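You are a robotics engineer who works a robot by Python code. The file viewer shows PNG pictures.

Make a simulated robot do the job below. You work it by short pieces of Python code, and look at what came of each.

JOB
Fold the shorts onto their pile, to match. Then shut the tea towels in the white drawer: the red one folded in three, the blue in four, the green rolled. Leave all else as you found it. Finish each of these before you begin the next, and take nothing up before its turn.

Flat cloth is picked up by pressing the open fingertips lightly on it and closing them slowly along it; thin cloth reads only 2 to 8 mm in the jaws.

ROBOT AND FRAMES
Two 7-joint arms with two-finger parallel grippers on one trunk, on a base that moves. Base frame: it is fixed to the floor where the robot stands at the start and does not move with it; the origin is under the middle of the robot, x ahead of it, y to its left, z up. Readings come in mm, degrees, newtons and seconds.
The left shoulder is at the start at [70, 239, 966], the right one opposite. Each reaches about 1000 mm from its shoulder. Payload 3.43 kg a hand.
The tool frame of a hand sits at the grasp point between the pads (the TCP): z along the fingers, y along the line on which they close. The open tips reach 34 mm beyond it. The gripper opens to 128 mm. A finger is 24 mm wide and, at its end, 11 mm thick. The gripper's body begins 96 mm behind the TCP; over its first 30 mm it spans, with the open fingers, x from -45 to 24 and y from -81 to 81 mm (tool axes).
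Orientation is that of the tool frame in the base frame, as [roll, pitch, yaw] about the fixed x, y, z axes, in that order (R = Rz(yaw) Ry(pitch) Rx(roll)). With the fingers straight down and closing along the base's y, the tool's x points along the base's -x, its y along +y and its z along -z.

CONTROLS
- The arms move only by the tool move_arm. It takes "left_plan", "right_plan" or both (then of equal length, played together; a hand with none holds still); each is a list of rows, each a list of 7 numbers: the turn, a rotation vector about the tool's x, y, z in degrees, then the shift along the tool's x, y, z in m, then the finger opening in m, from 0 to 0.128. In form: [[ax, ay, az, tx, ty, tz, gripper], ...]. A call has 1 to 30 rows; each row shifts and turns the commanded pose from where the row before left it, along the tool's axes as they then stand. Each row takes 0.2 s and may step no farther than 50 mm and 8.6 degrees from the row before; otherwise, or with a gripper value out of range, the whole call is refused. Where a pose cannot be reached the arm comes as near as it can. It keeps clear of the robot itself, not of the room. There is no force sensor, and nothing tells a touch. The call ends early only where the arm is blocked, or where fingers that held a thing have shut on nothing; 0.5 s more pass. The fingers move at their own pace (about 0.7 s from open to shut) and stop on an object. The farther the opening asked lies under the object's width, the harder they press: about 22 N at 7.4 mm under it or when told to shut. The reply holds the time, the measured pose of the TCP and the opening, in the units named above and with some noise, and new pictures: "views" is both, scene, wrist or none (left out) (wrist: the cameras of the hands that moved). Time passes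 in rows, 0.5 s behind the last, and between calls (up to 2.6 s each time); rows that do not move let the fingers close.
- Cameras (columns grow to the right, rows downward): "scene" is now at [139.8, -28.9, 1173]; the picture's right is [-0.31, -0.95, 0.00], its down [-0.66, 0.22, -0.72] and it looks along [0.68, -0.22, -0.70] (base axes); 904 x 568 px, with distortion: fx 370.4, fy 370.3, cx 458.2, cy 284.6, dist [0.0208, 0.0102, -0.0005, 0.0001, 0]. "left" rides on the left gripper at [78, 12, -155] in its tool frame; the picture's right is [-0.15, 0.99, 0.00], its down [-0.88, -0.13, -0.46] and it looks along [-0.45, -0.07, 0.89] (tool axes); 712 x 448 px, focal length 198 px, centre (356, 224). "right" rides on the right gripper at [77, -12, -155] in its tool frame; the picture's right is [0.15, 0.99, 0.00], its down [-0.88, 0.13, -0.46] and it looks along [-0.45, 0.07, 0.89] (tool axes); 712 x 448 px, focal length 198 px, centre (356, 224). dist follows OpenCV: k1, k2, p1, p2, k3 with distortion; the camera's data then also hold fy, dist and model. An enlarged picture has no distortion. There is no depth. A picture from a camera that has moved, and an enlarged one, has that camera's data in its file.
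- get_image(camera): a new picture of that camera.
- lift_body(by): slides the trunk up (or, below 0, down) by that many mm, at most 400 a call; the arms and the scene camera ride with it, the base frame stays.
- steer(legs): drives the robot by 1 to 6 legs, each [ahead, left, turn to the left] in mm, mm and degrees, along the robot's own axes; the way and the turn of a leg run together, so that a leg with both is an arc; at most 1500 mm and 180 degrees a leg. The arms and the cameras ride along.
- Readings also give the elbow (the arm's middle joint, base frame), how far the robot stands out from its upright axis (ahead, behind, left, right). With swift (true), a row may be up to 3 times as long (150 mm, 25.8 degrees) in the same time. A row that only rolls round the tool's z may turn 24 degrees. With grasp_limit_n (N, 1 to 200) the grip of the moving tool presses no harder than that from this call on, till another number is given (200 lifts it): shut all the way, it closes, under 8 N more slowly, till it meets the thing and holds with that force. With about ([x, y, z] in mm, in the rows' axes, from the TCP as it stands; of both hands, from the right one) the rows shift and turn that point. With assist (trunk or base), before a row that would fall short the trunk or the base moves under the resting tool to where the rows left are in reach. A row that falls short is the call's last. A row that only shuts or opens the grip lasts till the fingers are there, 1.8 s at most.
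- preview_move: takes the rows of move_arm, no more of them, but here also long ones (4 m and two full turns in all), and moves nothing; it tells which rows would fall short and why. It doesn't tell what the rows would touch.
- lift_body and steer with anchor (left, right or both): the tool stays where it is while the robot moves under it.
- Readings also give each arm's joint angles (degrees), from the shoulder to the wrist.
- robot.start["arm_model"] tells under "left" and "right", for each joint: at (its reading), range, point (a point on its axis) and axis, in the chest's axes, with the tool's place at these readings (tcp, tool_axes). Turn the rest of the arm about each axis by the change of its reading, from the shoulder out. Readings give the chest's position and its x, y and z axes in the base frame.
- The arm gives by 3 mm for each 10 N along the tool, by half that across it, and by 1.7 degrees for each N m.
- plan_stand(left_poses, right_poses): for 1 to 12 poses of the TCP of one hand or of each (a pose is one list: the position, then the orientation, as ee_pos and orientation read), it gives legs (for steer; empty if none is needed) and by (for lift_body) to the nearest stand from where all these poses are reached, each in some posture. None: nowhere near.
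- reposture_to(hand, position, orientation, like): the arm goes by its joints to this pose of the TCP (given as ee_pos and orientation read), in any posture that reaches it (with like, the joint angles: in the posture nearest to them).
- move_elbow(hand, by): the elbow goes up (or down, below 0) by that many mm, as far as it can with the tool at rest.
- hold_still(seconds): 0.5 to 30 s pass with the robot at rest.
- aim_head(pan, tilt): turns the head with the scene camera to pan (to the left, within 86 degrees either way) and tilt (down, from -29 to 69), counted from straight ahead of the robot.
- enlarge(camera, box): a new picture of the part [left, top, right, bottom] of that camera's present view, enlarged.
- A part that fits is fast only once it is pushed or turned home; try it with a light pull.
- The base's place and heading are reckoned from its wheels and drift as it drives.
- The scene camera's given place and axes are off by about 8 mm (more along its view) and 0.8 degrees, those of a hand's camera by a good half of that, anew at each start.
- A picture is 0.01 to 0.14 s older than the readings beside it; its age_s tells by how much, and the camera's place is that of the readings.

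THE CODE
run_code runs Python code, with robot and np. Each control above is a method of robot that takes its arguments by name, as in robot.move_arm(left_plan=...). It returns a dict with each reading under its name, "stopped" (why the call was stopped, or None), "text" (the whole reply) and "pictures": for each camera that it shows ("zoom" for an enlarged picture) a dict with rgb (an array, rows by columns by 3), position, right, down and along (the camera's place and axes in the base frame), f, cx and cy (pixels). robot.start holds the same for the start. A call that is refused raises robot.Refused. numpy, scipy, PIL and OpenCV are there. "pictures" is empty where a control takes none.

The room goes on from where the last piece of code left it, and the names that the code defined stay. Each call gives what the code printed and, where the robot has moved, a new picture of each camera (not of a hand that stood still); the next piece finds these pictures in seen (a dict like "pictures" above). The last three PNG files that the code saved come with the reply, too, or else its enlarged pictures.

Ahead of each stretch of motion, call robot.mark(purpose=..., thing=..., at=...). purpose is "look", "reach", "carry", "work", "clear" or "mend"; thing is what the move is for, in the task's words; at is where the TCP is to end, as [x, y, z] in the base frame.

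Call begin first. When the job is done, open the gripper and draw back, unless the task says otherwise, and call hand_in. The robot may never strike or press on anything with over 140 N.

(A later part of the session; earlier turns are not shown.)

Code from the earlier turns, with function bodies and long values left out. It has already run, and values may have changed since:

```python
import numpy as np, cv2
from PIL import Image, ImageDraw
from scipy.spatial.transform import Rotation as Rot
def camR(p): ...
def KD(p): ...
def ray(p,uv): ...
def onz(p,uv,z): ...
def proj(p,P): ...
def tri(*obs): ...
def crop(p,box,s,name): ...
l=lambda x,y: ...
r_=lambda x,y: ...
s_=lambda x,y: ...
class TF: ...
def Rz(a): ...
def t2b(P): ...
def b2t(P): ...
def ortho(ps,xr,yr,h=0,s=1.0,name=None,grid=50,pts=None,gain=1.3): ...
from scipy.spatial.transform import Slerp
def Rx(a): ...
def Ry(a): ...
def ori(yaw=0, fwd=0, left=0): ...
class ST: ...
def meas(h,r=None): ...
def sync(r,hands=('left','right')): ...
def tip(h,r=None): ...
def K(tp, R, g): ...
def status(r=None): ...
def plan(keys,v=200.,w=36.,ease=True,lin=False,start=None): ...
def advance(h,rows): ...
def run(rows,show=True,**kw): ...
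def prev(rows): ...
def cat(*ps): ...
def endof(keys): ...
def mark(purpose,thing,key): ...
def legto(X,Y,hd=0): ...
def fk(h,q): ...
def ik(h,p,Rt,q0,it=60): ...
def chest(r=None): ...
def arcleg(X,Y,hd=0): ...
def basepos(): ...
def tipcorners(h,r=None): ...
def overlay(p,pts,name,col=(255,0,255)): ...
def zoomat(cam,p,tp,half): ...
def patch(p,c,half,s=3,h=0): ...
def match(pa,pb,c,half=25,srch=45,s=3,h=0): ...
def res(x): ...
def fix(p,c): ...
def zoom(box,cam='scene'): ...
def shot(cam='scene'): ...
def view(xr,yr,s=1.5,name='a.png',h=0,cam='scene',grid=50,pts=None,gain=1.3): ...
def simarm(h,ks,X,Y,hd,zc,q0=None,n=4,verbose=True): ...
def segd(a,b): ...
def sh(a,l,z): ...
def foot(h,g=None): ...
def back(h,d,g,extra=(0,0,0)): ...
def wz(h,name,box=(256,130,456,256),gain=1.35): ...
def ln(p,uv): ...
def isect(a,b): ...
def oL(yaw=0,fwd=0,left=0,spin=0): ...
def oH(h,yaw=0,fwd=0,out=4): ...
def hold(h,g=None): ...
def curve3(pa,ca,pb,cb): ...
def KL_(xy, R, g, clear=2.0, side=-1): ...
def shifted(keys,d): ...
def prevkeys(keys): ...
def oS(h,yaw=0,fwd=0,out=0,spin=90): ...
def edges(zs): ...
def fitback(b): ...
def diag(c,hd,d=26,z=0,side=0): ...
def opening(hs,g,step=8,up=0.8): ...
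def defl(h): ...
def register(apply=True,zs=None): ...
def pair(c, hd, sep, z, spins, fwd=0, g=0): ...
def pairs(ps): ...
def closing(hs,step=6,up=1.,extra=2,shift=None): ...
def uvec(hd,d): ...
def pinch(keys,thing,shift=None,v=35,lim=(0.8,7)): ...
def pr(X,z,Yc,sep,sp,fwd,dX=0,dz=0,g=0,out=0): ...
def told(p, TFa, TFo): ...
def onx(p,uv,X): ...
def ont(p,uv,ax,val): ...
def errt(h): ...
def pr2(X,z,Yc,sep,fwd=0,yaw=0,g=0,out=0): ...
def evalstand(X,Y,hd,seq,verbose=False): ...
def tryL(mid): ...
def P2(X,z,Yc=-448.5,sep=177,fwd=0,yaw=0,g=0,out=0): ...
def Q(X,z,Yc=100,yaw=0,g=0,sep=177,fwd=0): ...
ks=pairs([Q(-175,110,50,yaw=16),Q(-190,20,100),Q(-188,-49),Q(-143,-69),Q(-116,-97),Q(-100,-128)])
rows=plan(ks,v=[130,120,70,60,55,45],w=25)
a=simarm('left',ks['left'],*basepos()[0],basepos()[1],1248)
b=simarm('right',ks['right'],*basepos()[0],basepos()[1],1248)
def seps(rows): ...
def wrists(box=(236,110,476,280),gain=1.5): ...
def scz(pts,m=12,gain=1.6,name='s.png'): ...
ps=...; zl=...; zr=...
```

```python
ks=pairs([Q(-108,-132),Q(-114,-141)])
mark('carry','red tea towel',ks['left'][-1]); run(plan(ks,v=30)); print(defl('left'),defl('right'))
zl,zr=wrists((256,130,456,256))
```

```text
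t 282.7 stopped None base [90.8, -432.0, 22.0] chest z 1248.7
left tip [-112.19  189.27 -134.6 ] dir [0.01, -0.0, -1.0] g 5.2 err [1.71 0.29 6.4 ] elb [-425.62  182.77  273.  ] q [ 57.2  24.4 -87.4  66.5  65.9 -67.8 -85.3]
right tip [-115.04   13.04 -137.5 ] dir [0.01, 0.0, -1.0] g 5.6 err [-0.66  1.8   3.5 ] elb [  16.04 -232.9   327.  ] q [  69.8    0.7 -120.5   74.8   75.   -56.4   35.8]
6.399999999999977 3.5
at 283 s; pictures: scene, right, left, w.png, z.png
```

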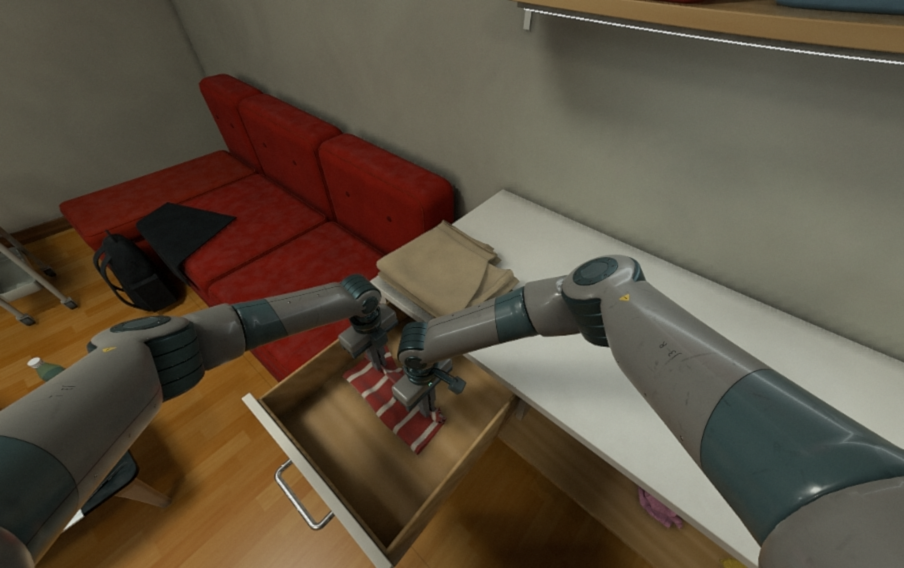

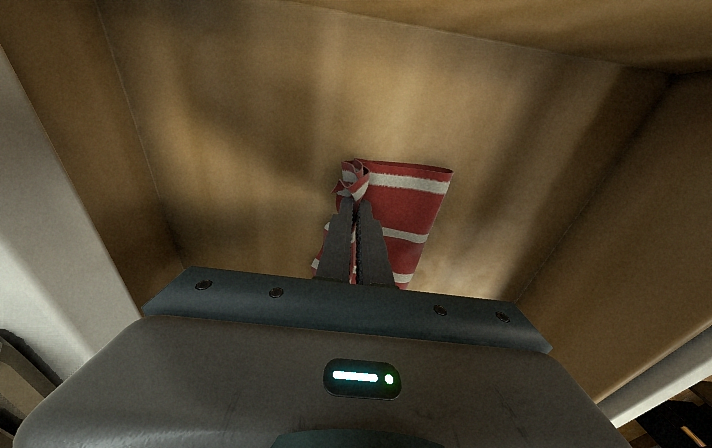

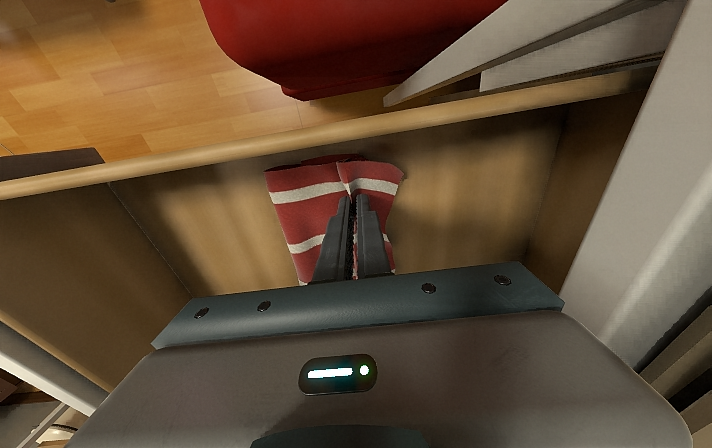

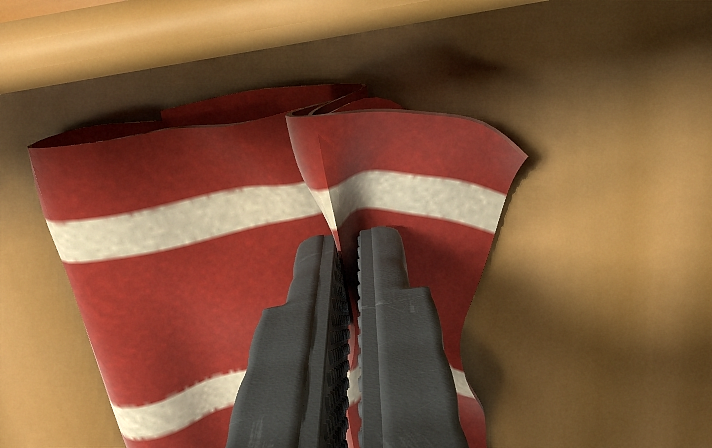

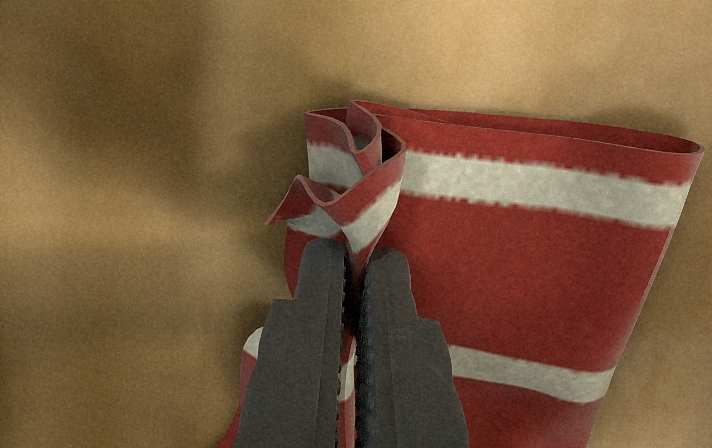

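```python
def openrows(hs,g,dz,shift,step=8):
    n=int(np.ceil((g-12)/step))+1; rows={}
    for h in hs:
        R=ST.cmd[h][1]; s=R.T@Rz(TF.ang)@np.array([*shift[h],0.])/1000/n; u=R.T@np.array([0,0,dz[h]/1000.])
        rows[h]=[[0,0,0,*map(float,s+(u if i==0 else 0)),float(x)/1000] for i,x in enumerate(np.linspace(14,g,n))]
    return rows
mark('work','red tea towel',Q(-102,-139)[0])
run(openrows(['left','right'],54,{'left':2.,'right':0.3},{'left':(10,0),'right':(12,0)})); print(defl('left'),defl('right'))
zl,zr=wrists((246,120,466,259)); ps=scz([[-220,-50,-147],[-220,250,-147],[-40,-50,-110],[-40,250,-110]])
```

```text
t 284.5 stopped None base [90.8, -432.0, 22.0] chest z 1248.5
left tip [-104.83  189.33 -139.  ] dir [0.0, -0.01, -1.0] g 54.2 err [-0.44  1.28  0.  ] elb [-416.04  176.58  272.  ] q [ 57.2  22.9 -87.2  64.   66.4 -68.1 -86.5]
right tip [-103.31   12.2  -140.4 ] dir [-0.0, 0.0, -1.0] g 54.2 err [-0.89  1.05  0.3 ] elb [  20.85 -237.57  326.  ] q [  69.6    1.7 -120.1   74.    75.8  -56.    33.6]
0.0 0.3000000000000682
at 285 s; pictures: scene, right, left, w.png, z.png, s.png
```

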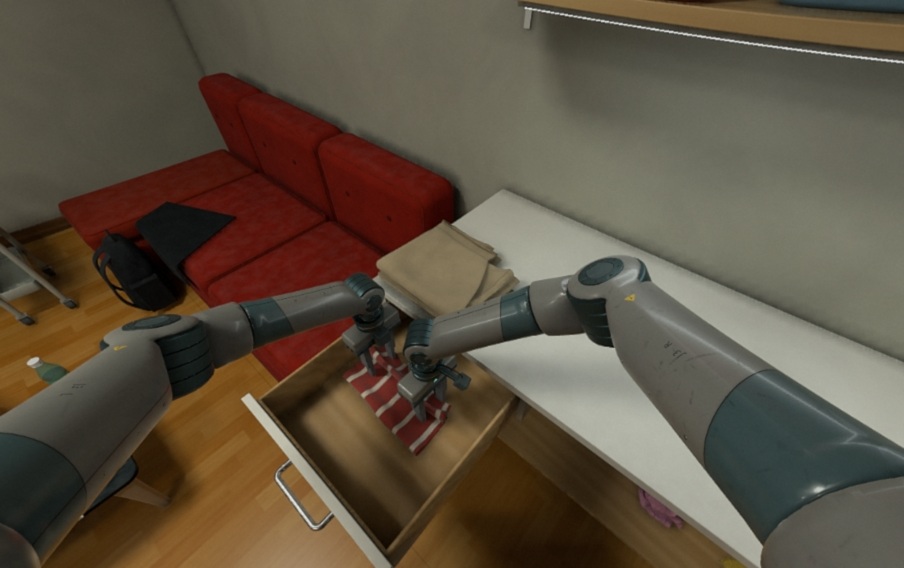

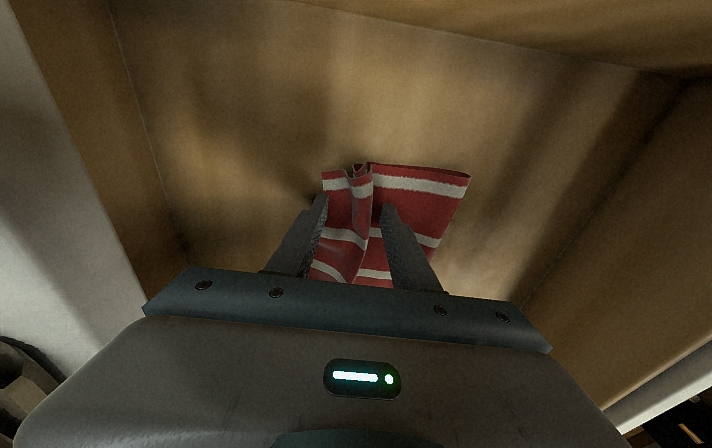

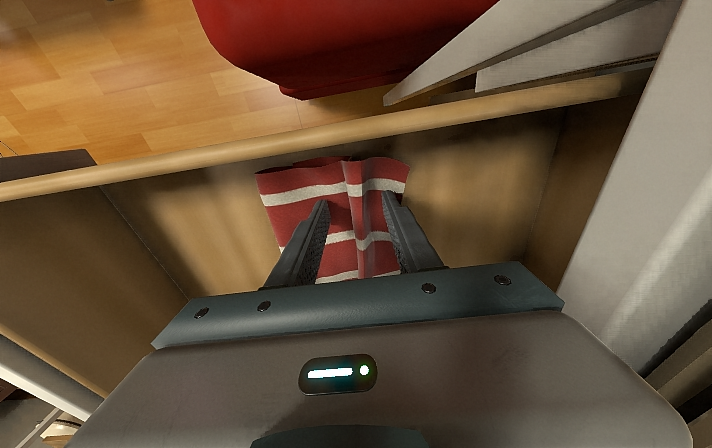

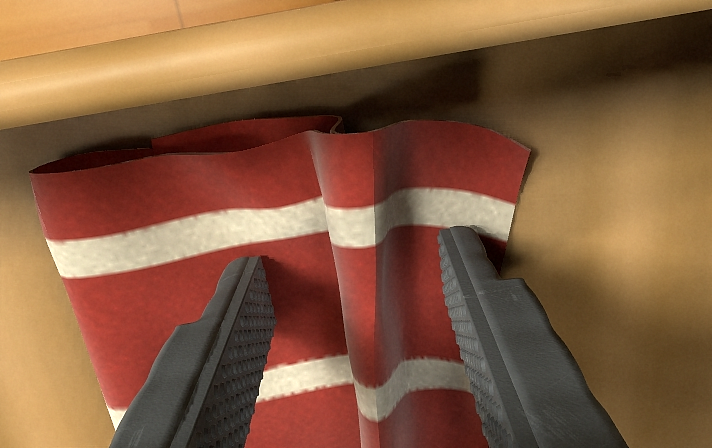

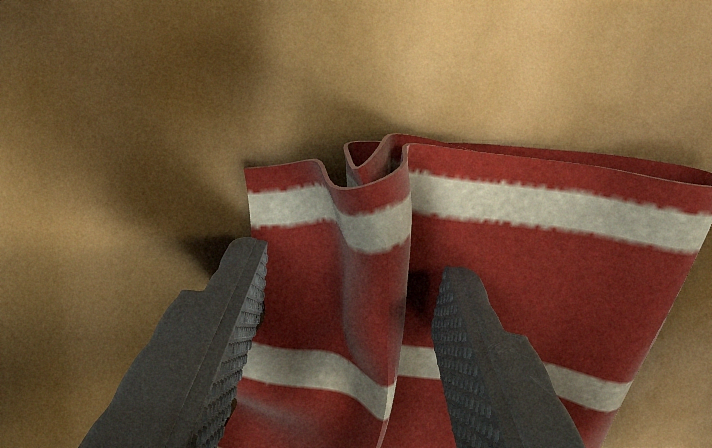

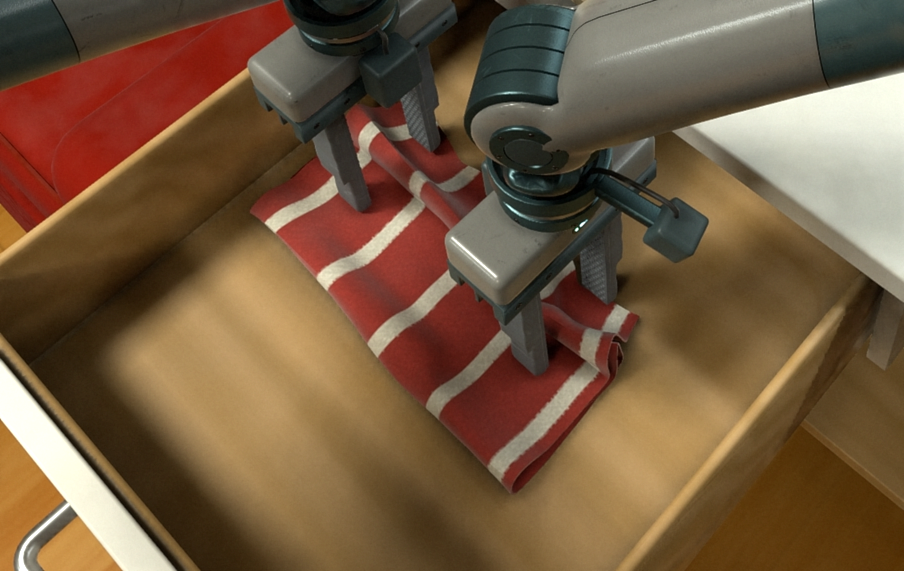

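```python
zl=zoom([250,125,410,226],'left'); Image.fromarray(np.clip(zl['rgb']*1.9,0,255).astype(np.uint8)).save('w.png')
zr=zoom([312,130,472,231],'right'); Image.fromarray(np.clip(zr['rgb']*1.9,0,255).astype(np.uint8)).save('z.png')
ps=zoom([335,350,485,456]); Image.fromarray(np.clip(ps['rgb']*1.9,0,255).astype(np.uint8)).save('s.png')
```

```text
at 285 s; pictures: w.png, z.png, s.png
```

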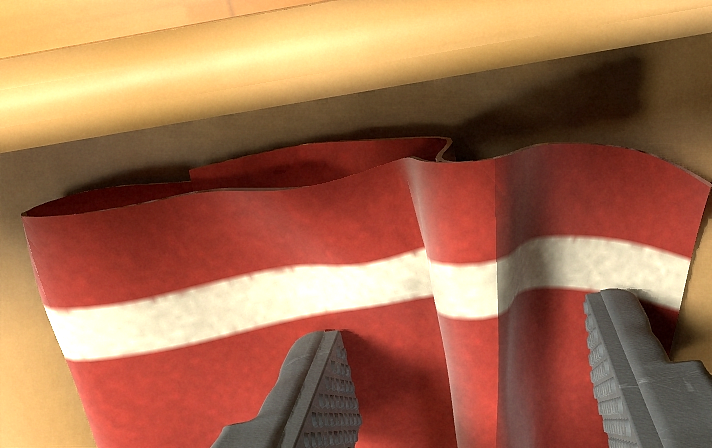

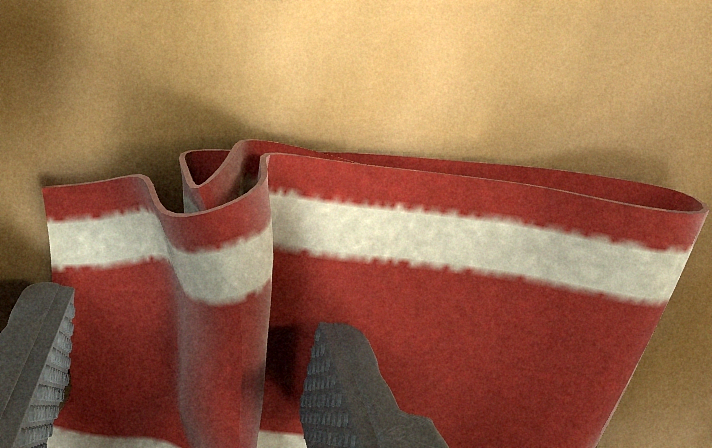

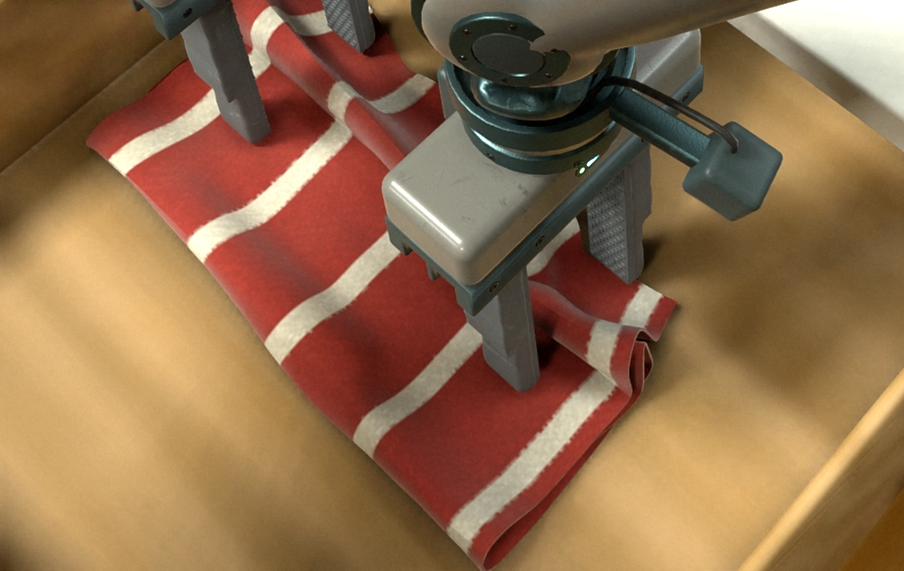

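```python
RLm,RRm=oS('left',0,-2,0),oS('right',0,-2,0)
ks={'left':[K([-108,188.5,-139],RLm,54),K([-108,188.5,-146],RLm,54)],'right':[K([-114,11.5,-139],RRm,54),K([-114,11.5,-146],RRm,54)]}
mark('mend','red tea towel',ks['left'][-1]); run(plan(ks,v=25)); print(defl('left'),defl('right'))
zl,zr=wrists((246,120,466,259),1.9)
```

```text
t 285.9 stopped None base [90.8, -432.0, 22.0] chest z 1248.5
left tip [-108.44  189.22 -142.89] dir [-0.03, -0.0, -1.0] g 54.2 err [-0.38  0.96  3.12] elb [-410.29  172.24  270.  ] q [ 57.2  21.9 -87.6  62.1  66.6 -69.1 -87.1]
right tip [-114.68   12.9  -142.39] dir [-0.03, 0.0, -1.0] g 54.6 err [-0.48  1.59  3.62] elb [  17.03 -235.73  324.  ] q [  69.3    1.2 -120.3   73.6   77.1  -55.1   33.3]
3.1207118813507577 3.6207118813507577
at 286 s; pictures: scene, right, left, w.png, z.png
```

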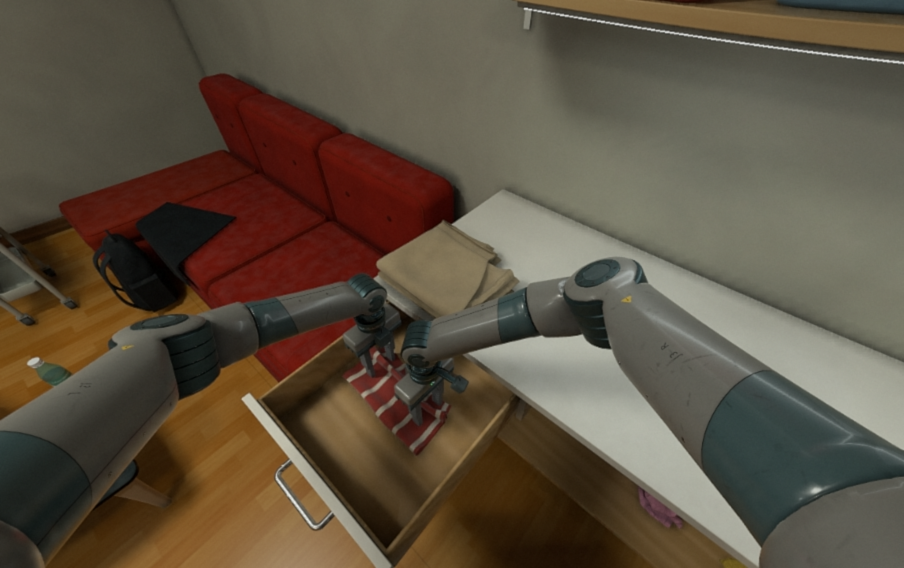

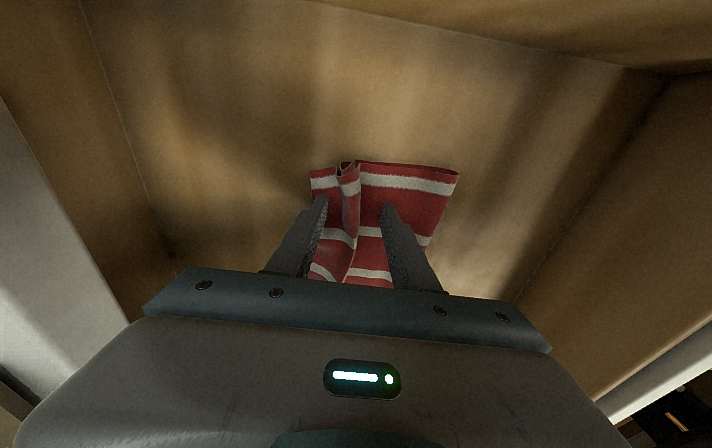

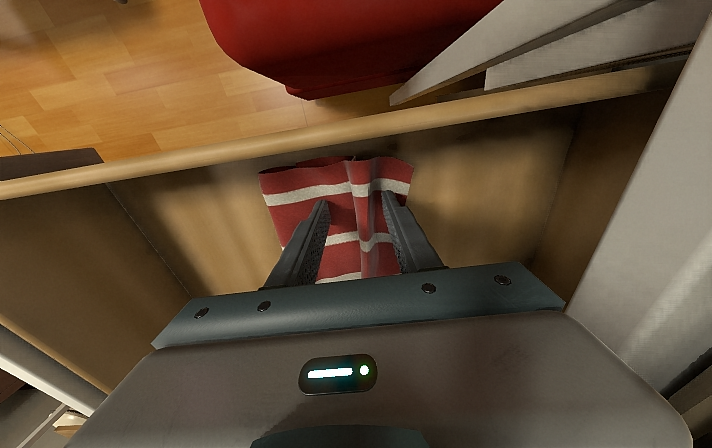

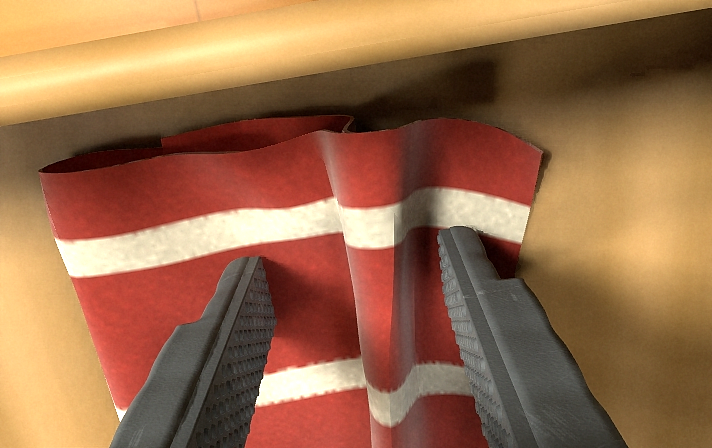

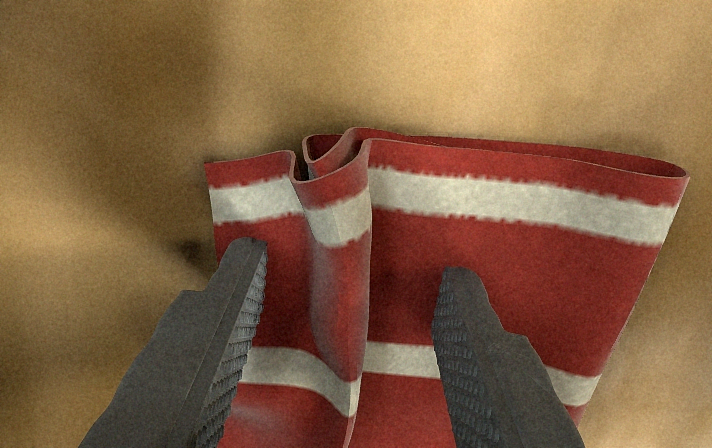

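```python
def glide(ends,n,g1):
    # straight, even rows from the commanded pose to ends[h], with the opening going to g1[h]
    rows={}
    for h,k in ends.items():
        p0,R0_=ST.cmd[h]; Rs=Slerp([0,1],Rot.from_matrix([R0_,k[1]]))(np.linspace(0,1,n+1)).as_matrix()
        t0=p0+34*R0_[:,2]; t1=k[0]+34*k[1][:,2]
        ps_=[t0+(t1-t0)*i/n-34*Rs[i][:,2] for i in range(n+1)]; gs=np.linspace(ST.g[h],g1[h] if isinstance(g1,dict) else g1,n+1)
        rows[h]=[[*map(float,np.degrees(Rot.from_matrix(Rs[i].T@Rs[i+1]).as_rotvec())),*map(float,Rs[i].T@(ps_[i+1]-ps_[i])/1000),float(gs[i+1])/1000] for i in range(n)]
    return rows
ends={'left':K([-132,188.5,-145.6],oS('left',0,-1.4,0),80),'right':K([-138,11.5,-145.4],oS('right',0,-1.4,0),86)}
mark('mend','red tea towel',ends['left']); run(glide(ends,6,{'left':80,'right':86})); print(defl('left'),defl('right'))
zl,zr=wrists((236,120,476,271),1.9); ps=zoom([335,350,485,456]); Image.fromarray(np.clip(ps['rgb']*1.9,0,255).astype(np.uint8)).save('s.png')
```

```text
t 287.5 stopped None base [90.8, -432.0, 22.0] chest z 1248.2
left tip [-131.13  189.11 -142.89] dir [-0.02, -0.0, -1.0] g 79.4 err [0.82 0.43 2.71] elb [-436.09  185.47  270.  ] q [ 56.3  25.7 -87.6  68.   65.3 -68.7 -84.7]
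right tip [-137.26   13.38 -142.39] dir [-0.02, -0.0, -1.0] g 86.1 err [1.11 1.66 3.01] elb [   8.07 -228.26  322.  ] q [  69.    -0.4 -120.5   75.1   75.1  -56.2   37.1]
2.7101493474397103 3.0101493474397785
at 288 s; pictures: scene, right, left, w.png, z.png, s.png
```

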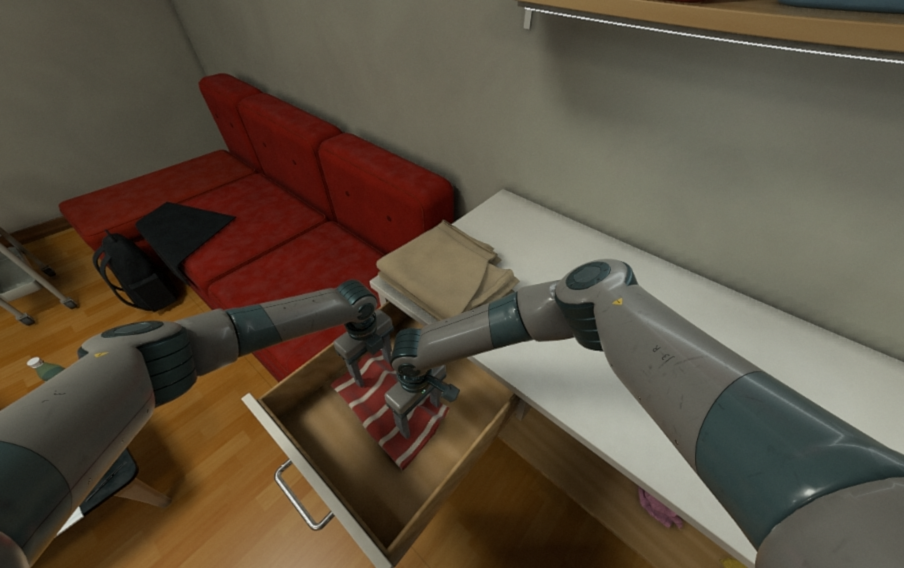

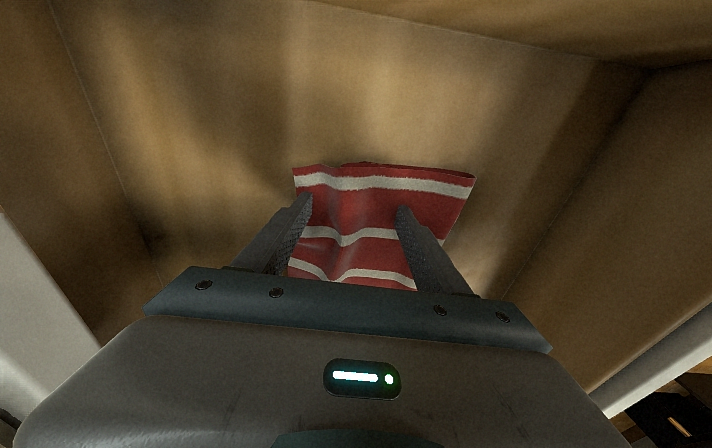

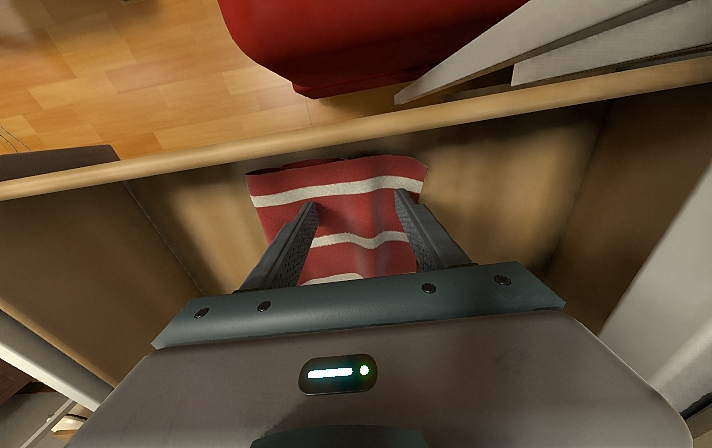

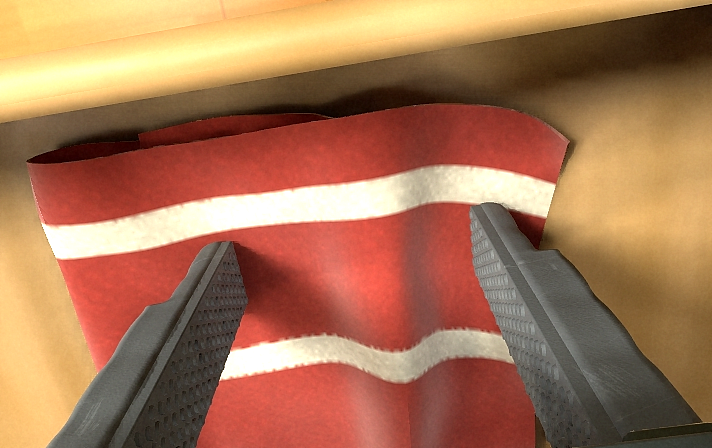

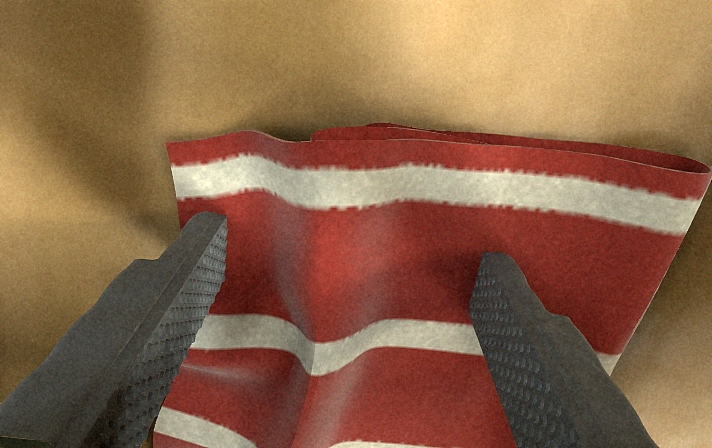

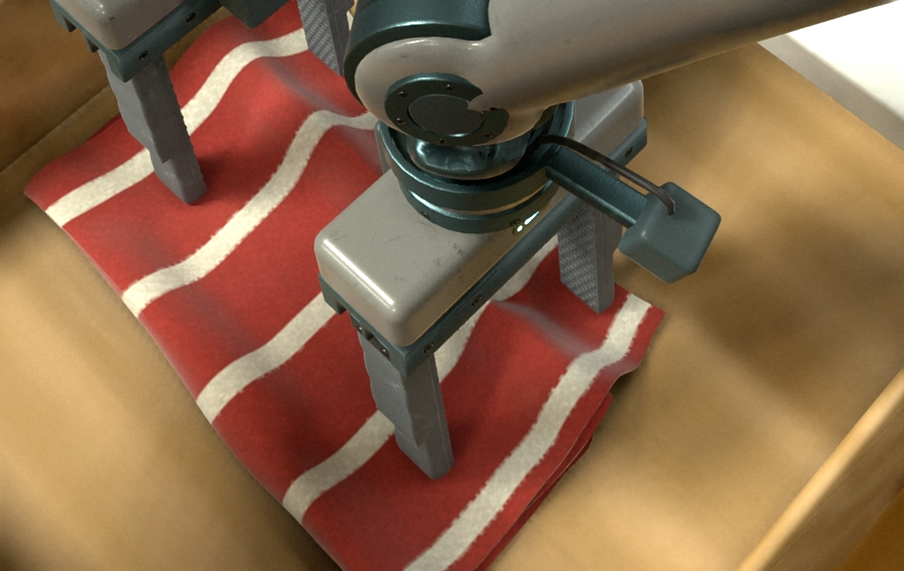

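```python
for n,p,uv,z in (('R far fold',zr,(310,138),-138),('R flap',zr,(167,143),-142),('R near',zr,(711,172),-136),('L far fold',zl,(335,117),-138),('L flap',zl,(570,140),-140),('L near',zl,(27,160),-136),('L inner corner',zl,(139,132),-140)):
    print(n,ont(p,uv,2,z))
for obs in ([(zr,(310,138)),(ps,(613,392))],[(zr,(167,143)),(ps,(665,313))],[(zl,(27,160)),(ps,(22,190))]):
    X,e=tri(*obs); print(b2t(X),e)
zl=zoom([270,130,410,218],'left'); Image.fromarray(np.clip(zl['rgb']*1.9,0,255).astype(np.uint8)).save('w.png')
zr=zoom([300,130,440,218],'right'); Image.fromarray(np.clip(zr['rgb']*1.9,0,255).astype(np.uint8)).save('z.png')
view((-290,-20),(-80,280),s=2.6,name='a.png',h=-139,grid=25,gain=1.8);
```

```text
R far fold [-120.16  -27.35 -138.  ]
R flap [ -75.98  -18.66 -142.  ]
R near [-246.02  -35.37 -136.  ]
L far fold [-129.59  235.17 -138.  ]
L flap [ -59.15  217.56 -140.  ]
L near [-226.94  236.72 -136.  ]
L inner corner [-190.91  239.29 -140.  ]
[-119.8   -29.97 -131.29] [1.4, 1.4]
[ -72.82  -17.19 -151.01] [1.0, 1.0]
[-227.54  236.73 -136.71] [0.2, 0.2]
at 288 s; pictures: w.png, z.png, a.png
```

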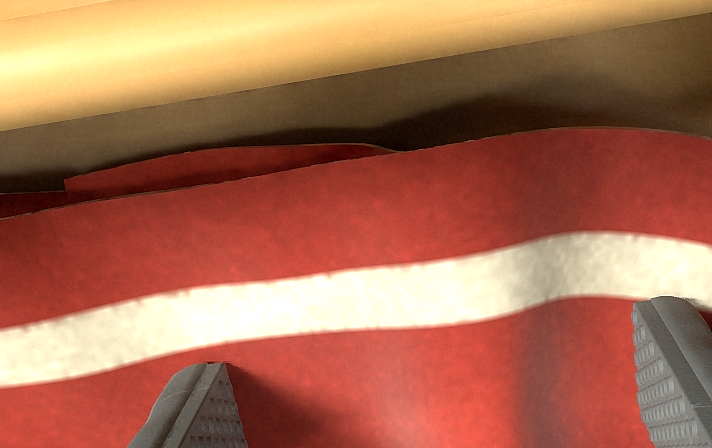

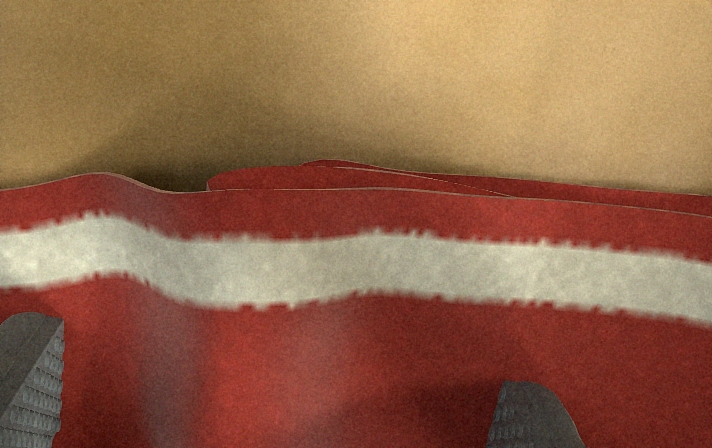

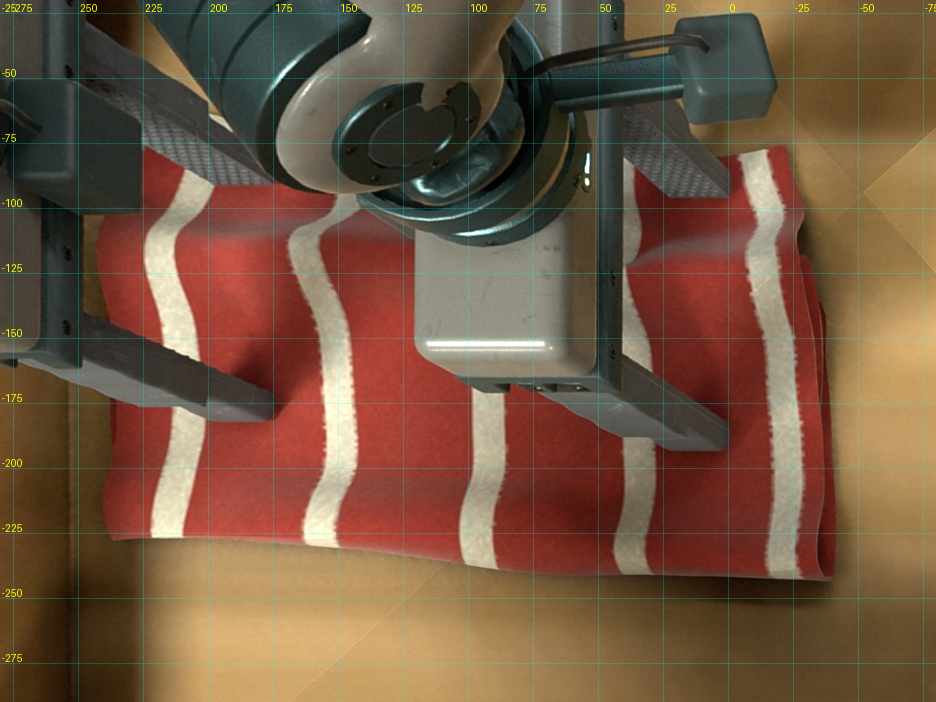

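```python
ends={'left':K([-147,188.5,-145.3],oS('left',0,-1.4,0),80),'right':K([-153,11.5,-145.1],oS('right',0,-1.4,0),86)}
r1=glide(ends,3,{'left':80,'right':86})
RLm,RRm=oS('left',0,-3,0),oS('right',0,-3,0)
cl,cr=-93.5-15,-100.5-15
ks={'left':[K([-147,188.5,-126],RLm,80),K([cl-6,186,-118],RLm,39),K([cl,185,-122],RLm,39),K([cl,185,-145.6],RLm,39)],
    'right':[K([-153,11.5,-126],RRm,86),K([cr-6,14,-118],RRm,36),K([cr,15,-122],RRm,36),K([cr,15,-145.4],RRm,36)]}
r2=plan(ks,v=[60,55,25,35],start=ends)
mark('mend','red tea towel',ks['left'][-1]); run(cat(r1,r2)); print(defl('left'),defl('right'))
zl,zr=wrists((266,130,446,243),1.9); ps=zoom([335,350,485,456]); Image.fromarray(np.clip(ps['rgb']*1.9,0,255).astype(np.uint8)).save('s.png')
```

```text
t 291.3 stopped None base [90.8, -432.0, 22.0] chest z 1247.3
left tip [-108.21  185.62 -142.66] dir [-0.05, 0.0, -1.0] g 36.8 err [0.29 0.49 2.95] elb [-404.58  171.05  271.  ] q [ 57.8  21.3 -88.7  61.9  67.2 -69.8 -86.4]
right tip [-116.54   15.96 -142.26] dir [-0.05, 0.0, -1.0] g 35.7 err [-0.78  1.29  3.15] elb [  17.69 -237.62  320.  ] q [  68.8    1.4 -118.8   72.7   78.1  -55.6   31.3]
2.946595818344349 3.146595818344508
at 291 s; pictures: scene, right, left, w.png, z.png, s.png
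```

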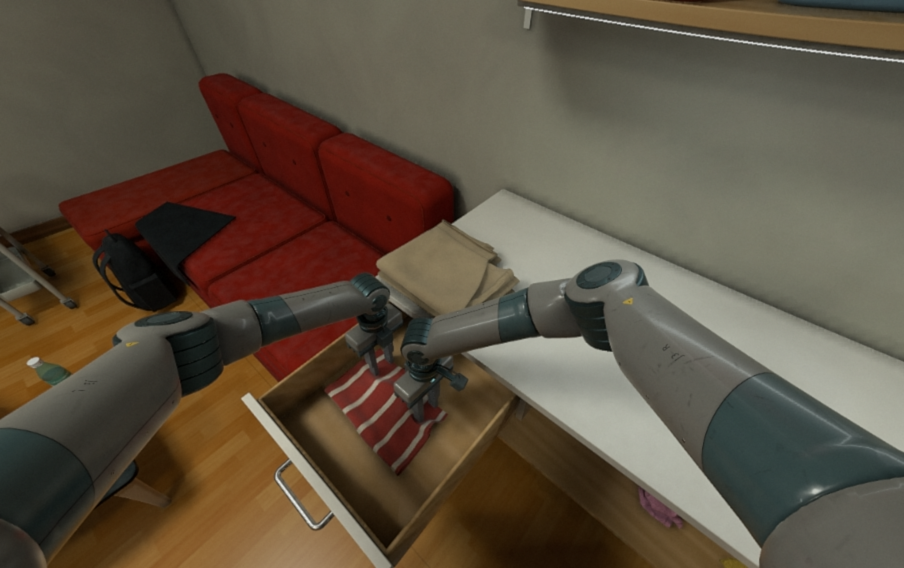

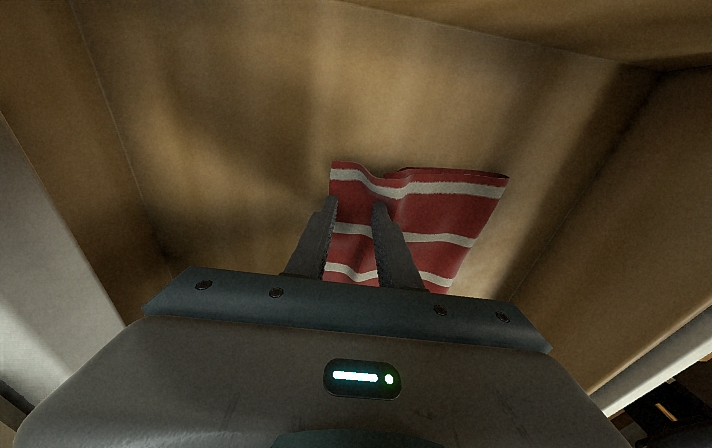

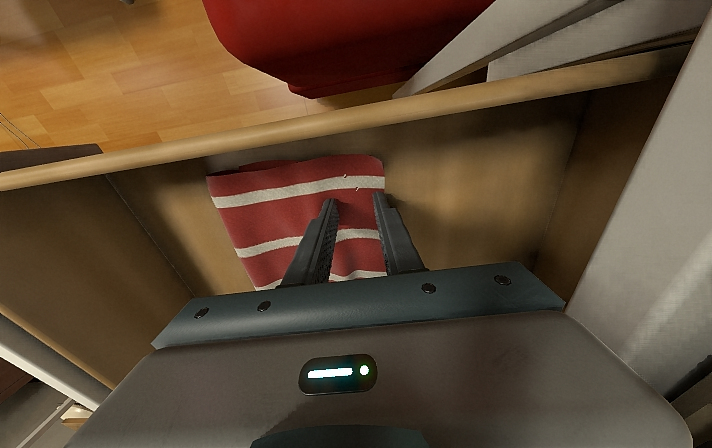

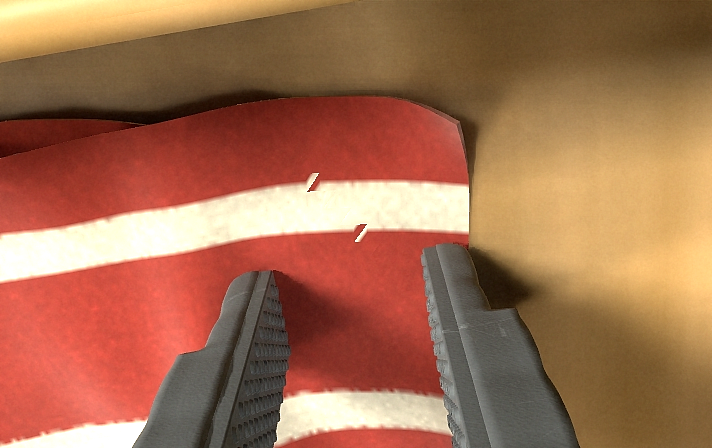

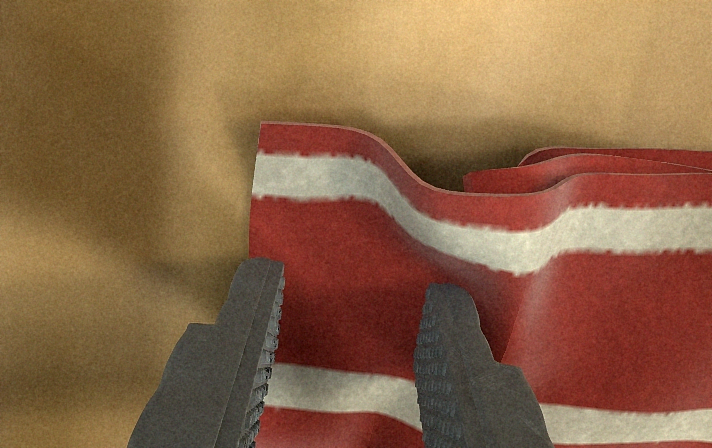

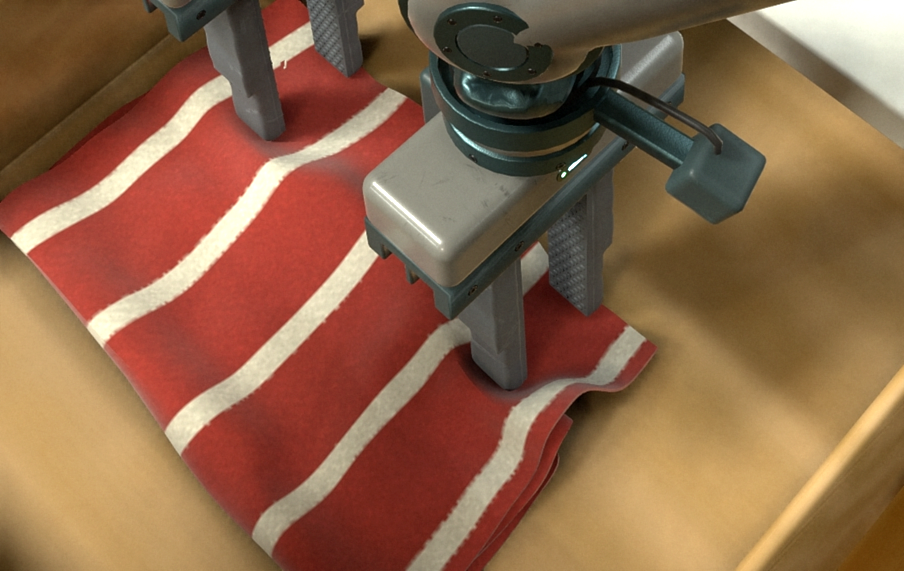

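```python
ends={'left':K([cl-3,185,-144.6],oS('left',0,-5,0),0),'right':K([cr-3,15,-144.4],oS('right',0,-5,0),0)}
rows=glide(ends,7,0.)
for h in rows: rows[h]+=[[0,0,0,0,0,-0.0002,0.]]*2
mark('mend','red tea towel',ends['left']); run(rows); print(defl('left'),defl('right'))
zl,zr=wrists((266,130,446,243),1.9); ps=zoom([335,350,485,456]); Image.fromarray(np.clip(ps['rgb']*1.9,0,255).astype(np.uint8)).save('s.png')
```

```text
t 293.3 stopped None base [90.8, -432.0, 22.0] chest z 1248.6
left tip [-112.21  185.55 -143.18] dir [-0.08, 0.0, -1.0] g 0.0 err [-0.63  0.8   1.03] elb [-397.88  167.03  273.  ] q [ 58.   20.2 -89.   60.1  67.9 -71.5 -87.3]
right tip [-118.84   16.05 -142.49] dir [-0.08, 0.0, -1.0] g 2.4 err [-0.2   1.1   1.53] elb [  18.68 -240.45  319.  ] q [  68.5    1.9 -118.5   72.1   80.2  -54.5   29.1]
1.0309023856439126 1.5309023856439126
at 293 s; pictures: scene, right, left, w.png, z.png, s.png
```

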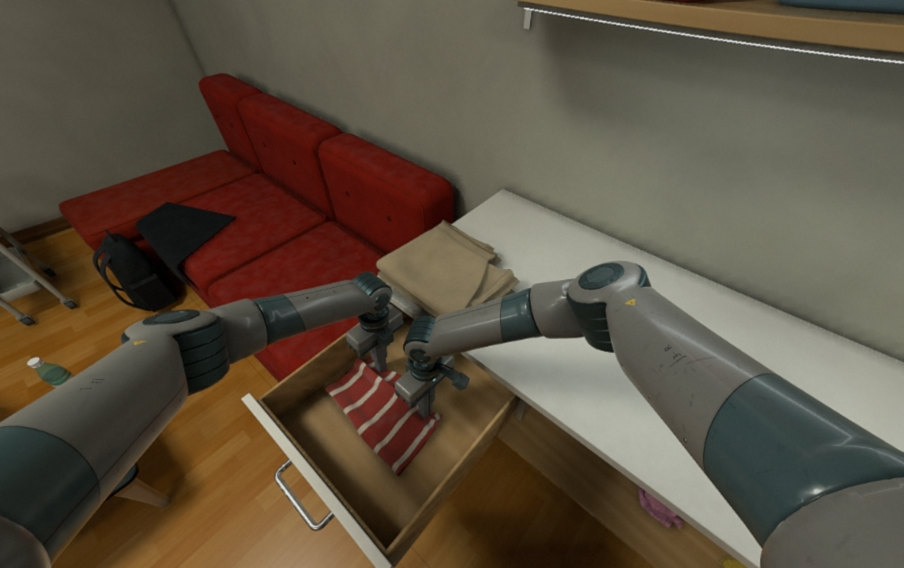

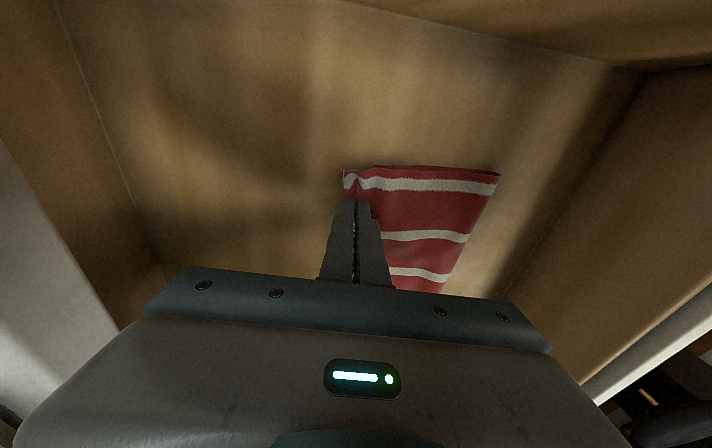

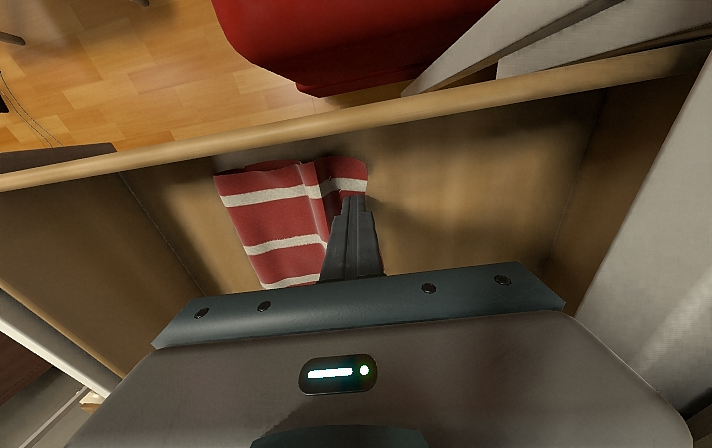

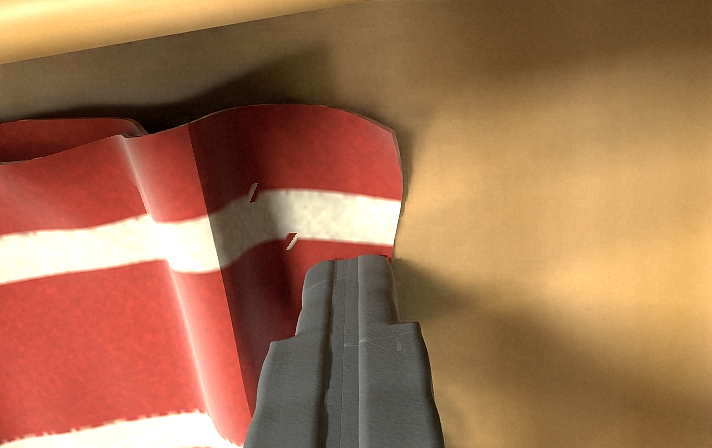

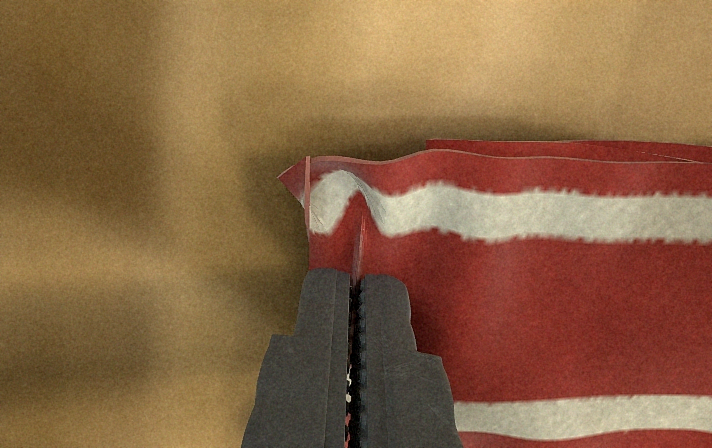

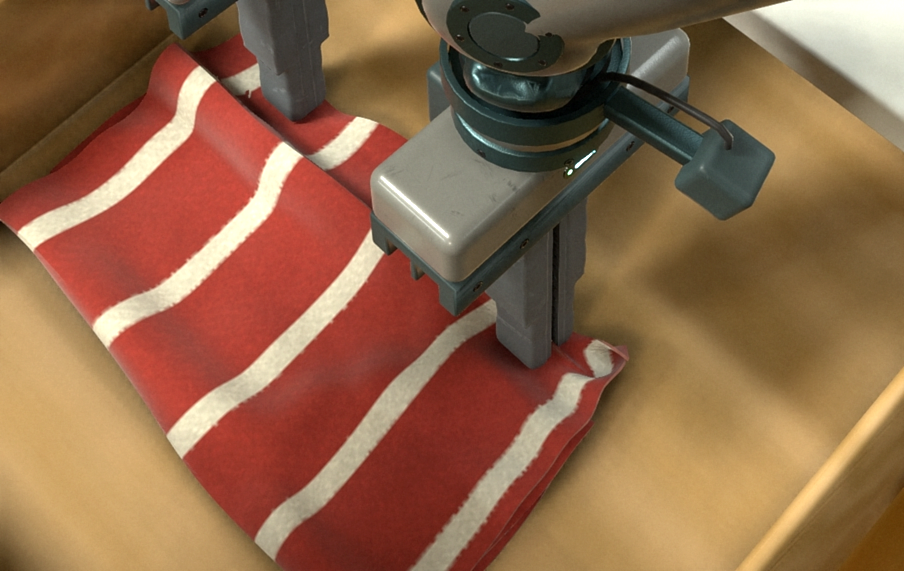

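```python
for obs in ([(zl,(189,124)),(ps,(177,43))],[(zl,(121,136)),(ps,(146,95))],[(zl,(212,245)),(ps,(210,74))]):
    X,e=tri(*obs); print(b2t(X),e)
print(ont(zl,(140,128),2,-138),ont(zl,(398,132),2,-138), ont(zr,(427,141),2,-140))
for uv in ((293,150),(370,205)): print([ont(ps,uv,2,z).round() for z in (-125,-118)])
```

```text
[-136.33  236.7  -120.74] [0.7, 0.7]
[-158.99  234.5  -136.73] [0.2, 0.2]
[-137.24  210.77 -119.28] [0.8, 0.8]
[-154.28  235.32 -138.  ] [ -95.04  226.29 -138.  ] [-131.95  -29.5  -140.  ]
[array([-135.,  154., -125.]), array([-137.,  150., -118.])]
[array([-131.,  107., -125.]), array([-133.,  104., -118.])]
at 293 s; pictures: none, as the robot has not moved
```

```python
R6=oS('left',0,-5,0)
ks={'left':[K([-113,185,-112],R6,0),K([-135,185,-108],R6,52),K([-135,185,-116],R6,52),K([-135,185,-142.6],R6,52)]}
r1=plan(ks,v=[60,50,20,40]); mark('mend','red tea towel',ks['left'][-1]); run(r1,show=False); print(defl('left'),ST.last['left_grip_width'])
rows=glide({'left':K([-133,185,-144.2],oS('left',0,-3,0),0)},8,0.); rows['left']+=[[0,0,0,0,0,-0.0002,0.]]*2
run(rows); print(defl('left'))
zl,zr=wrists((266,130,446,243),1.9); ps=zoom([335,350,485,456]); Image.fromarray(np.clip(ps['rgb']*1.9,0,255).astype(np.uint8)).save('s.png')
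```

```text
1.8293802648804558 51.4
t 298.4 stopped None base [90.8, -432.0, 22.0] chest z 1248.6
left tip [-134.52  185.64 -142.86] dir [-0.05, 0.0, -1.0] g 4.2 err [-1.3   1.12  0.95] elb [-431.    183.01  270.  ] q [ 56.6  24.9 -88.1  67.4  65.7 -70.4 -84.7]
right tip [-119.12   16.02 -142.38] dir [-0.08, 0.0, -1.0] g 2.4 err [-0.4   1.2   1.63] elb [  18.68 -240.45  319.  ] q [  68.5    1.9 -118.4   72.1   80.3  -54.5   29. ]
0.9471440044426345
at 298 s; pictures: scene, left, w.png, z.png, s.png
```

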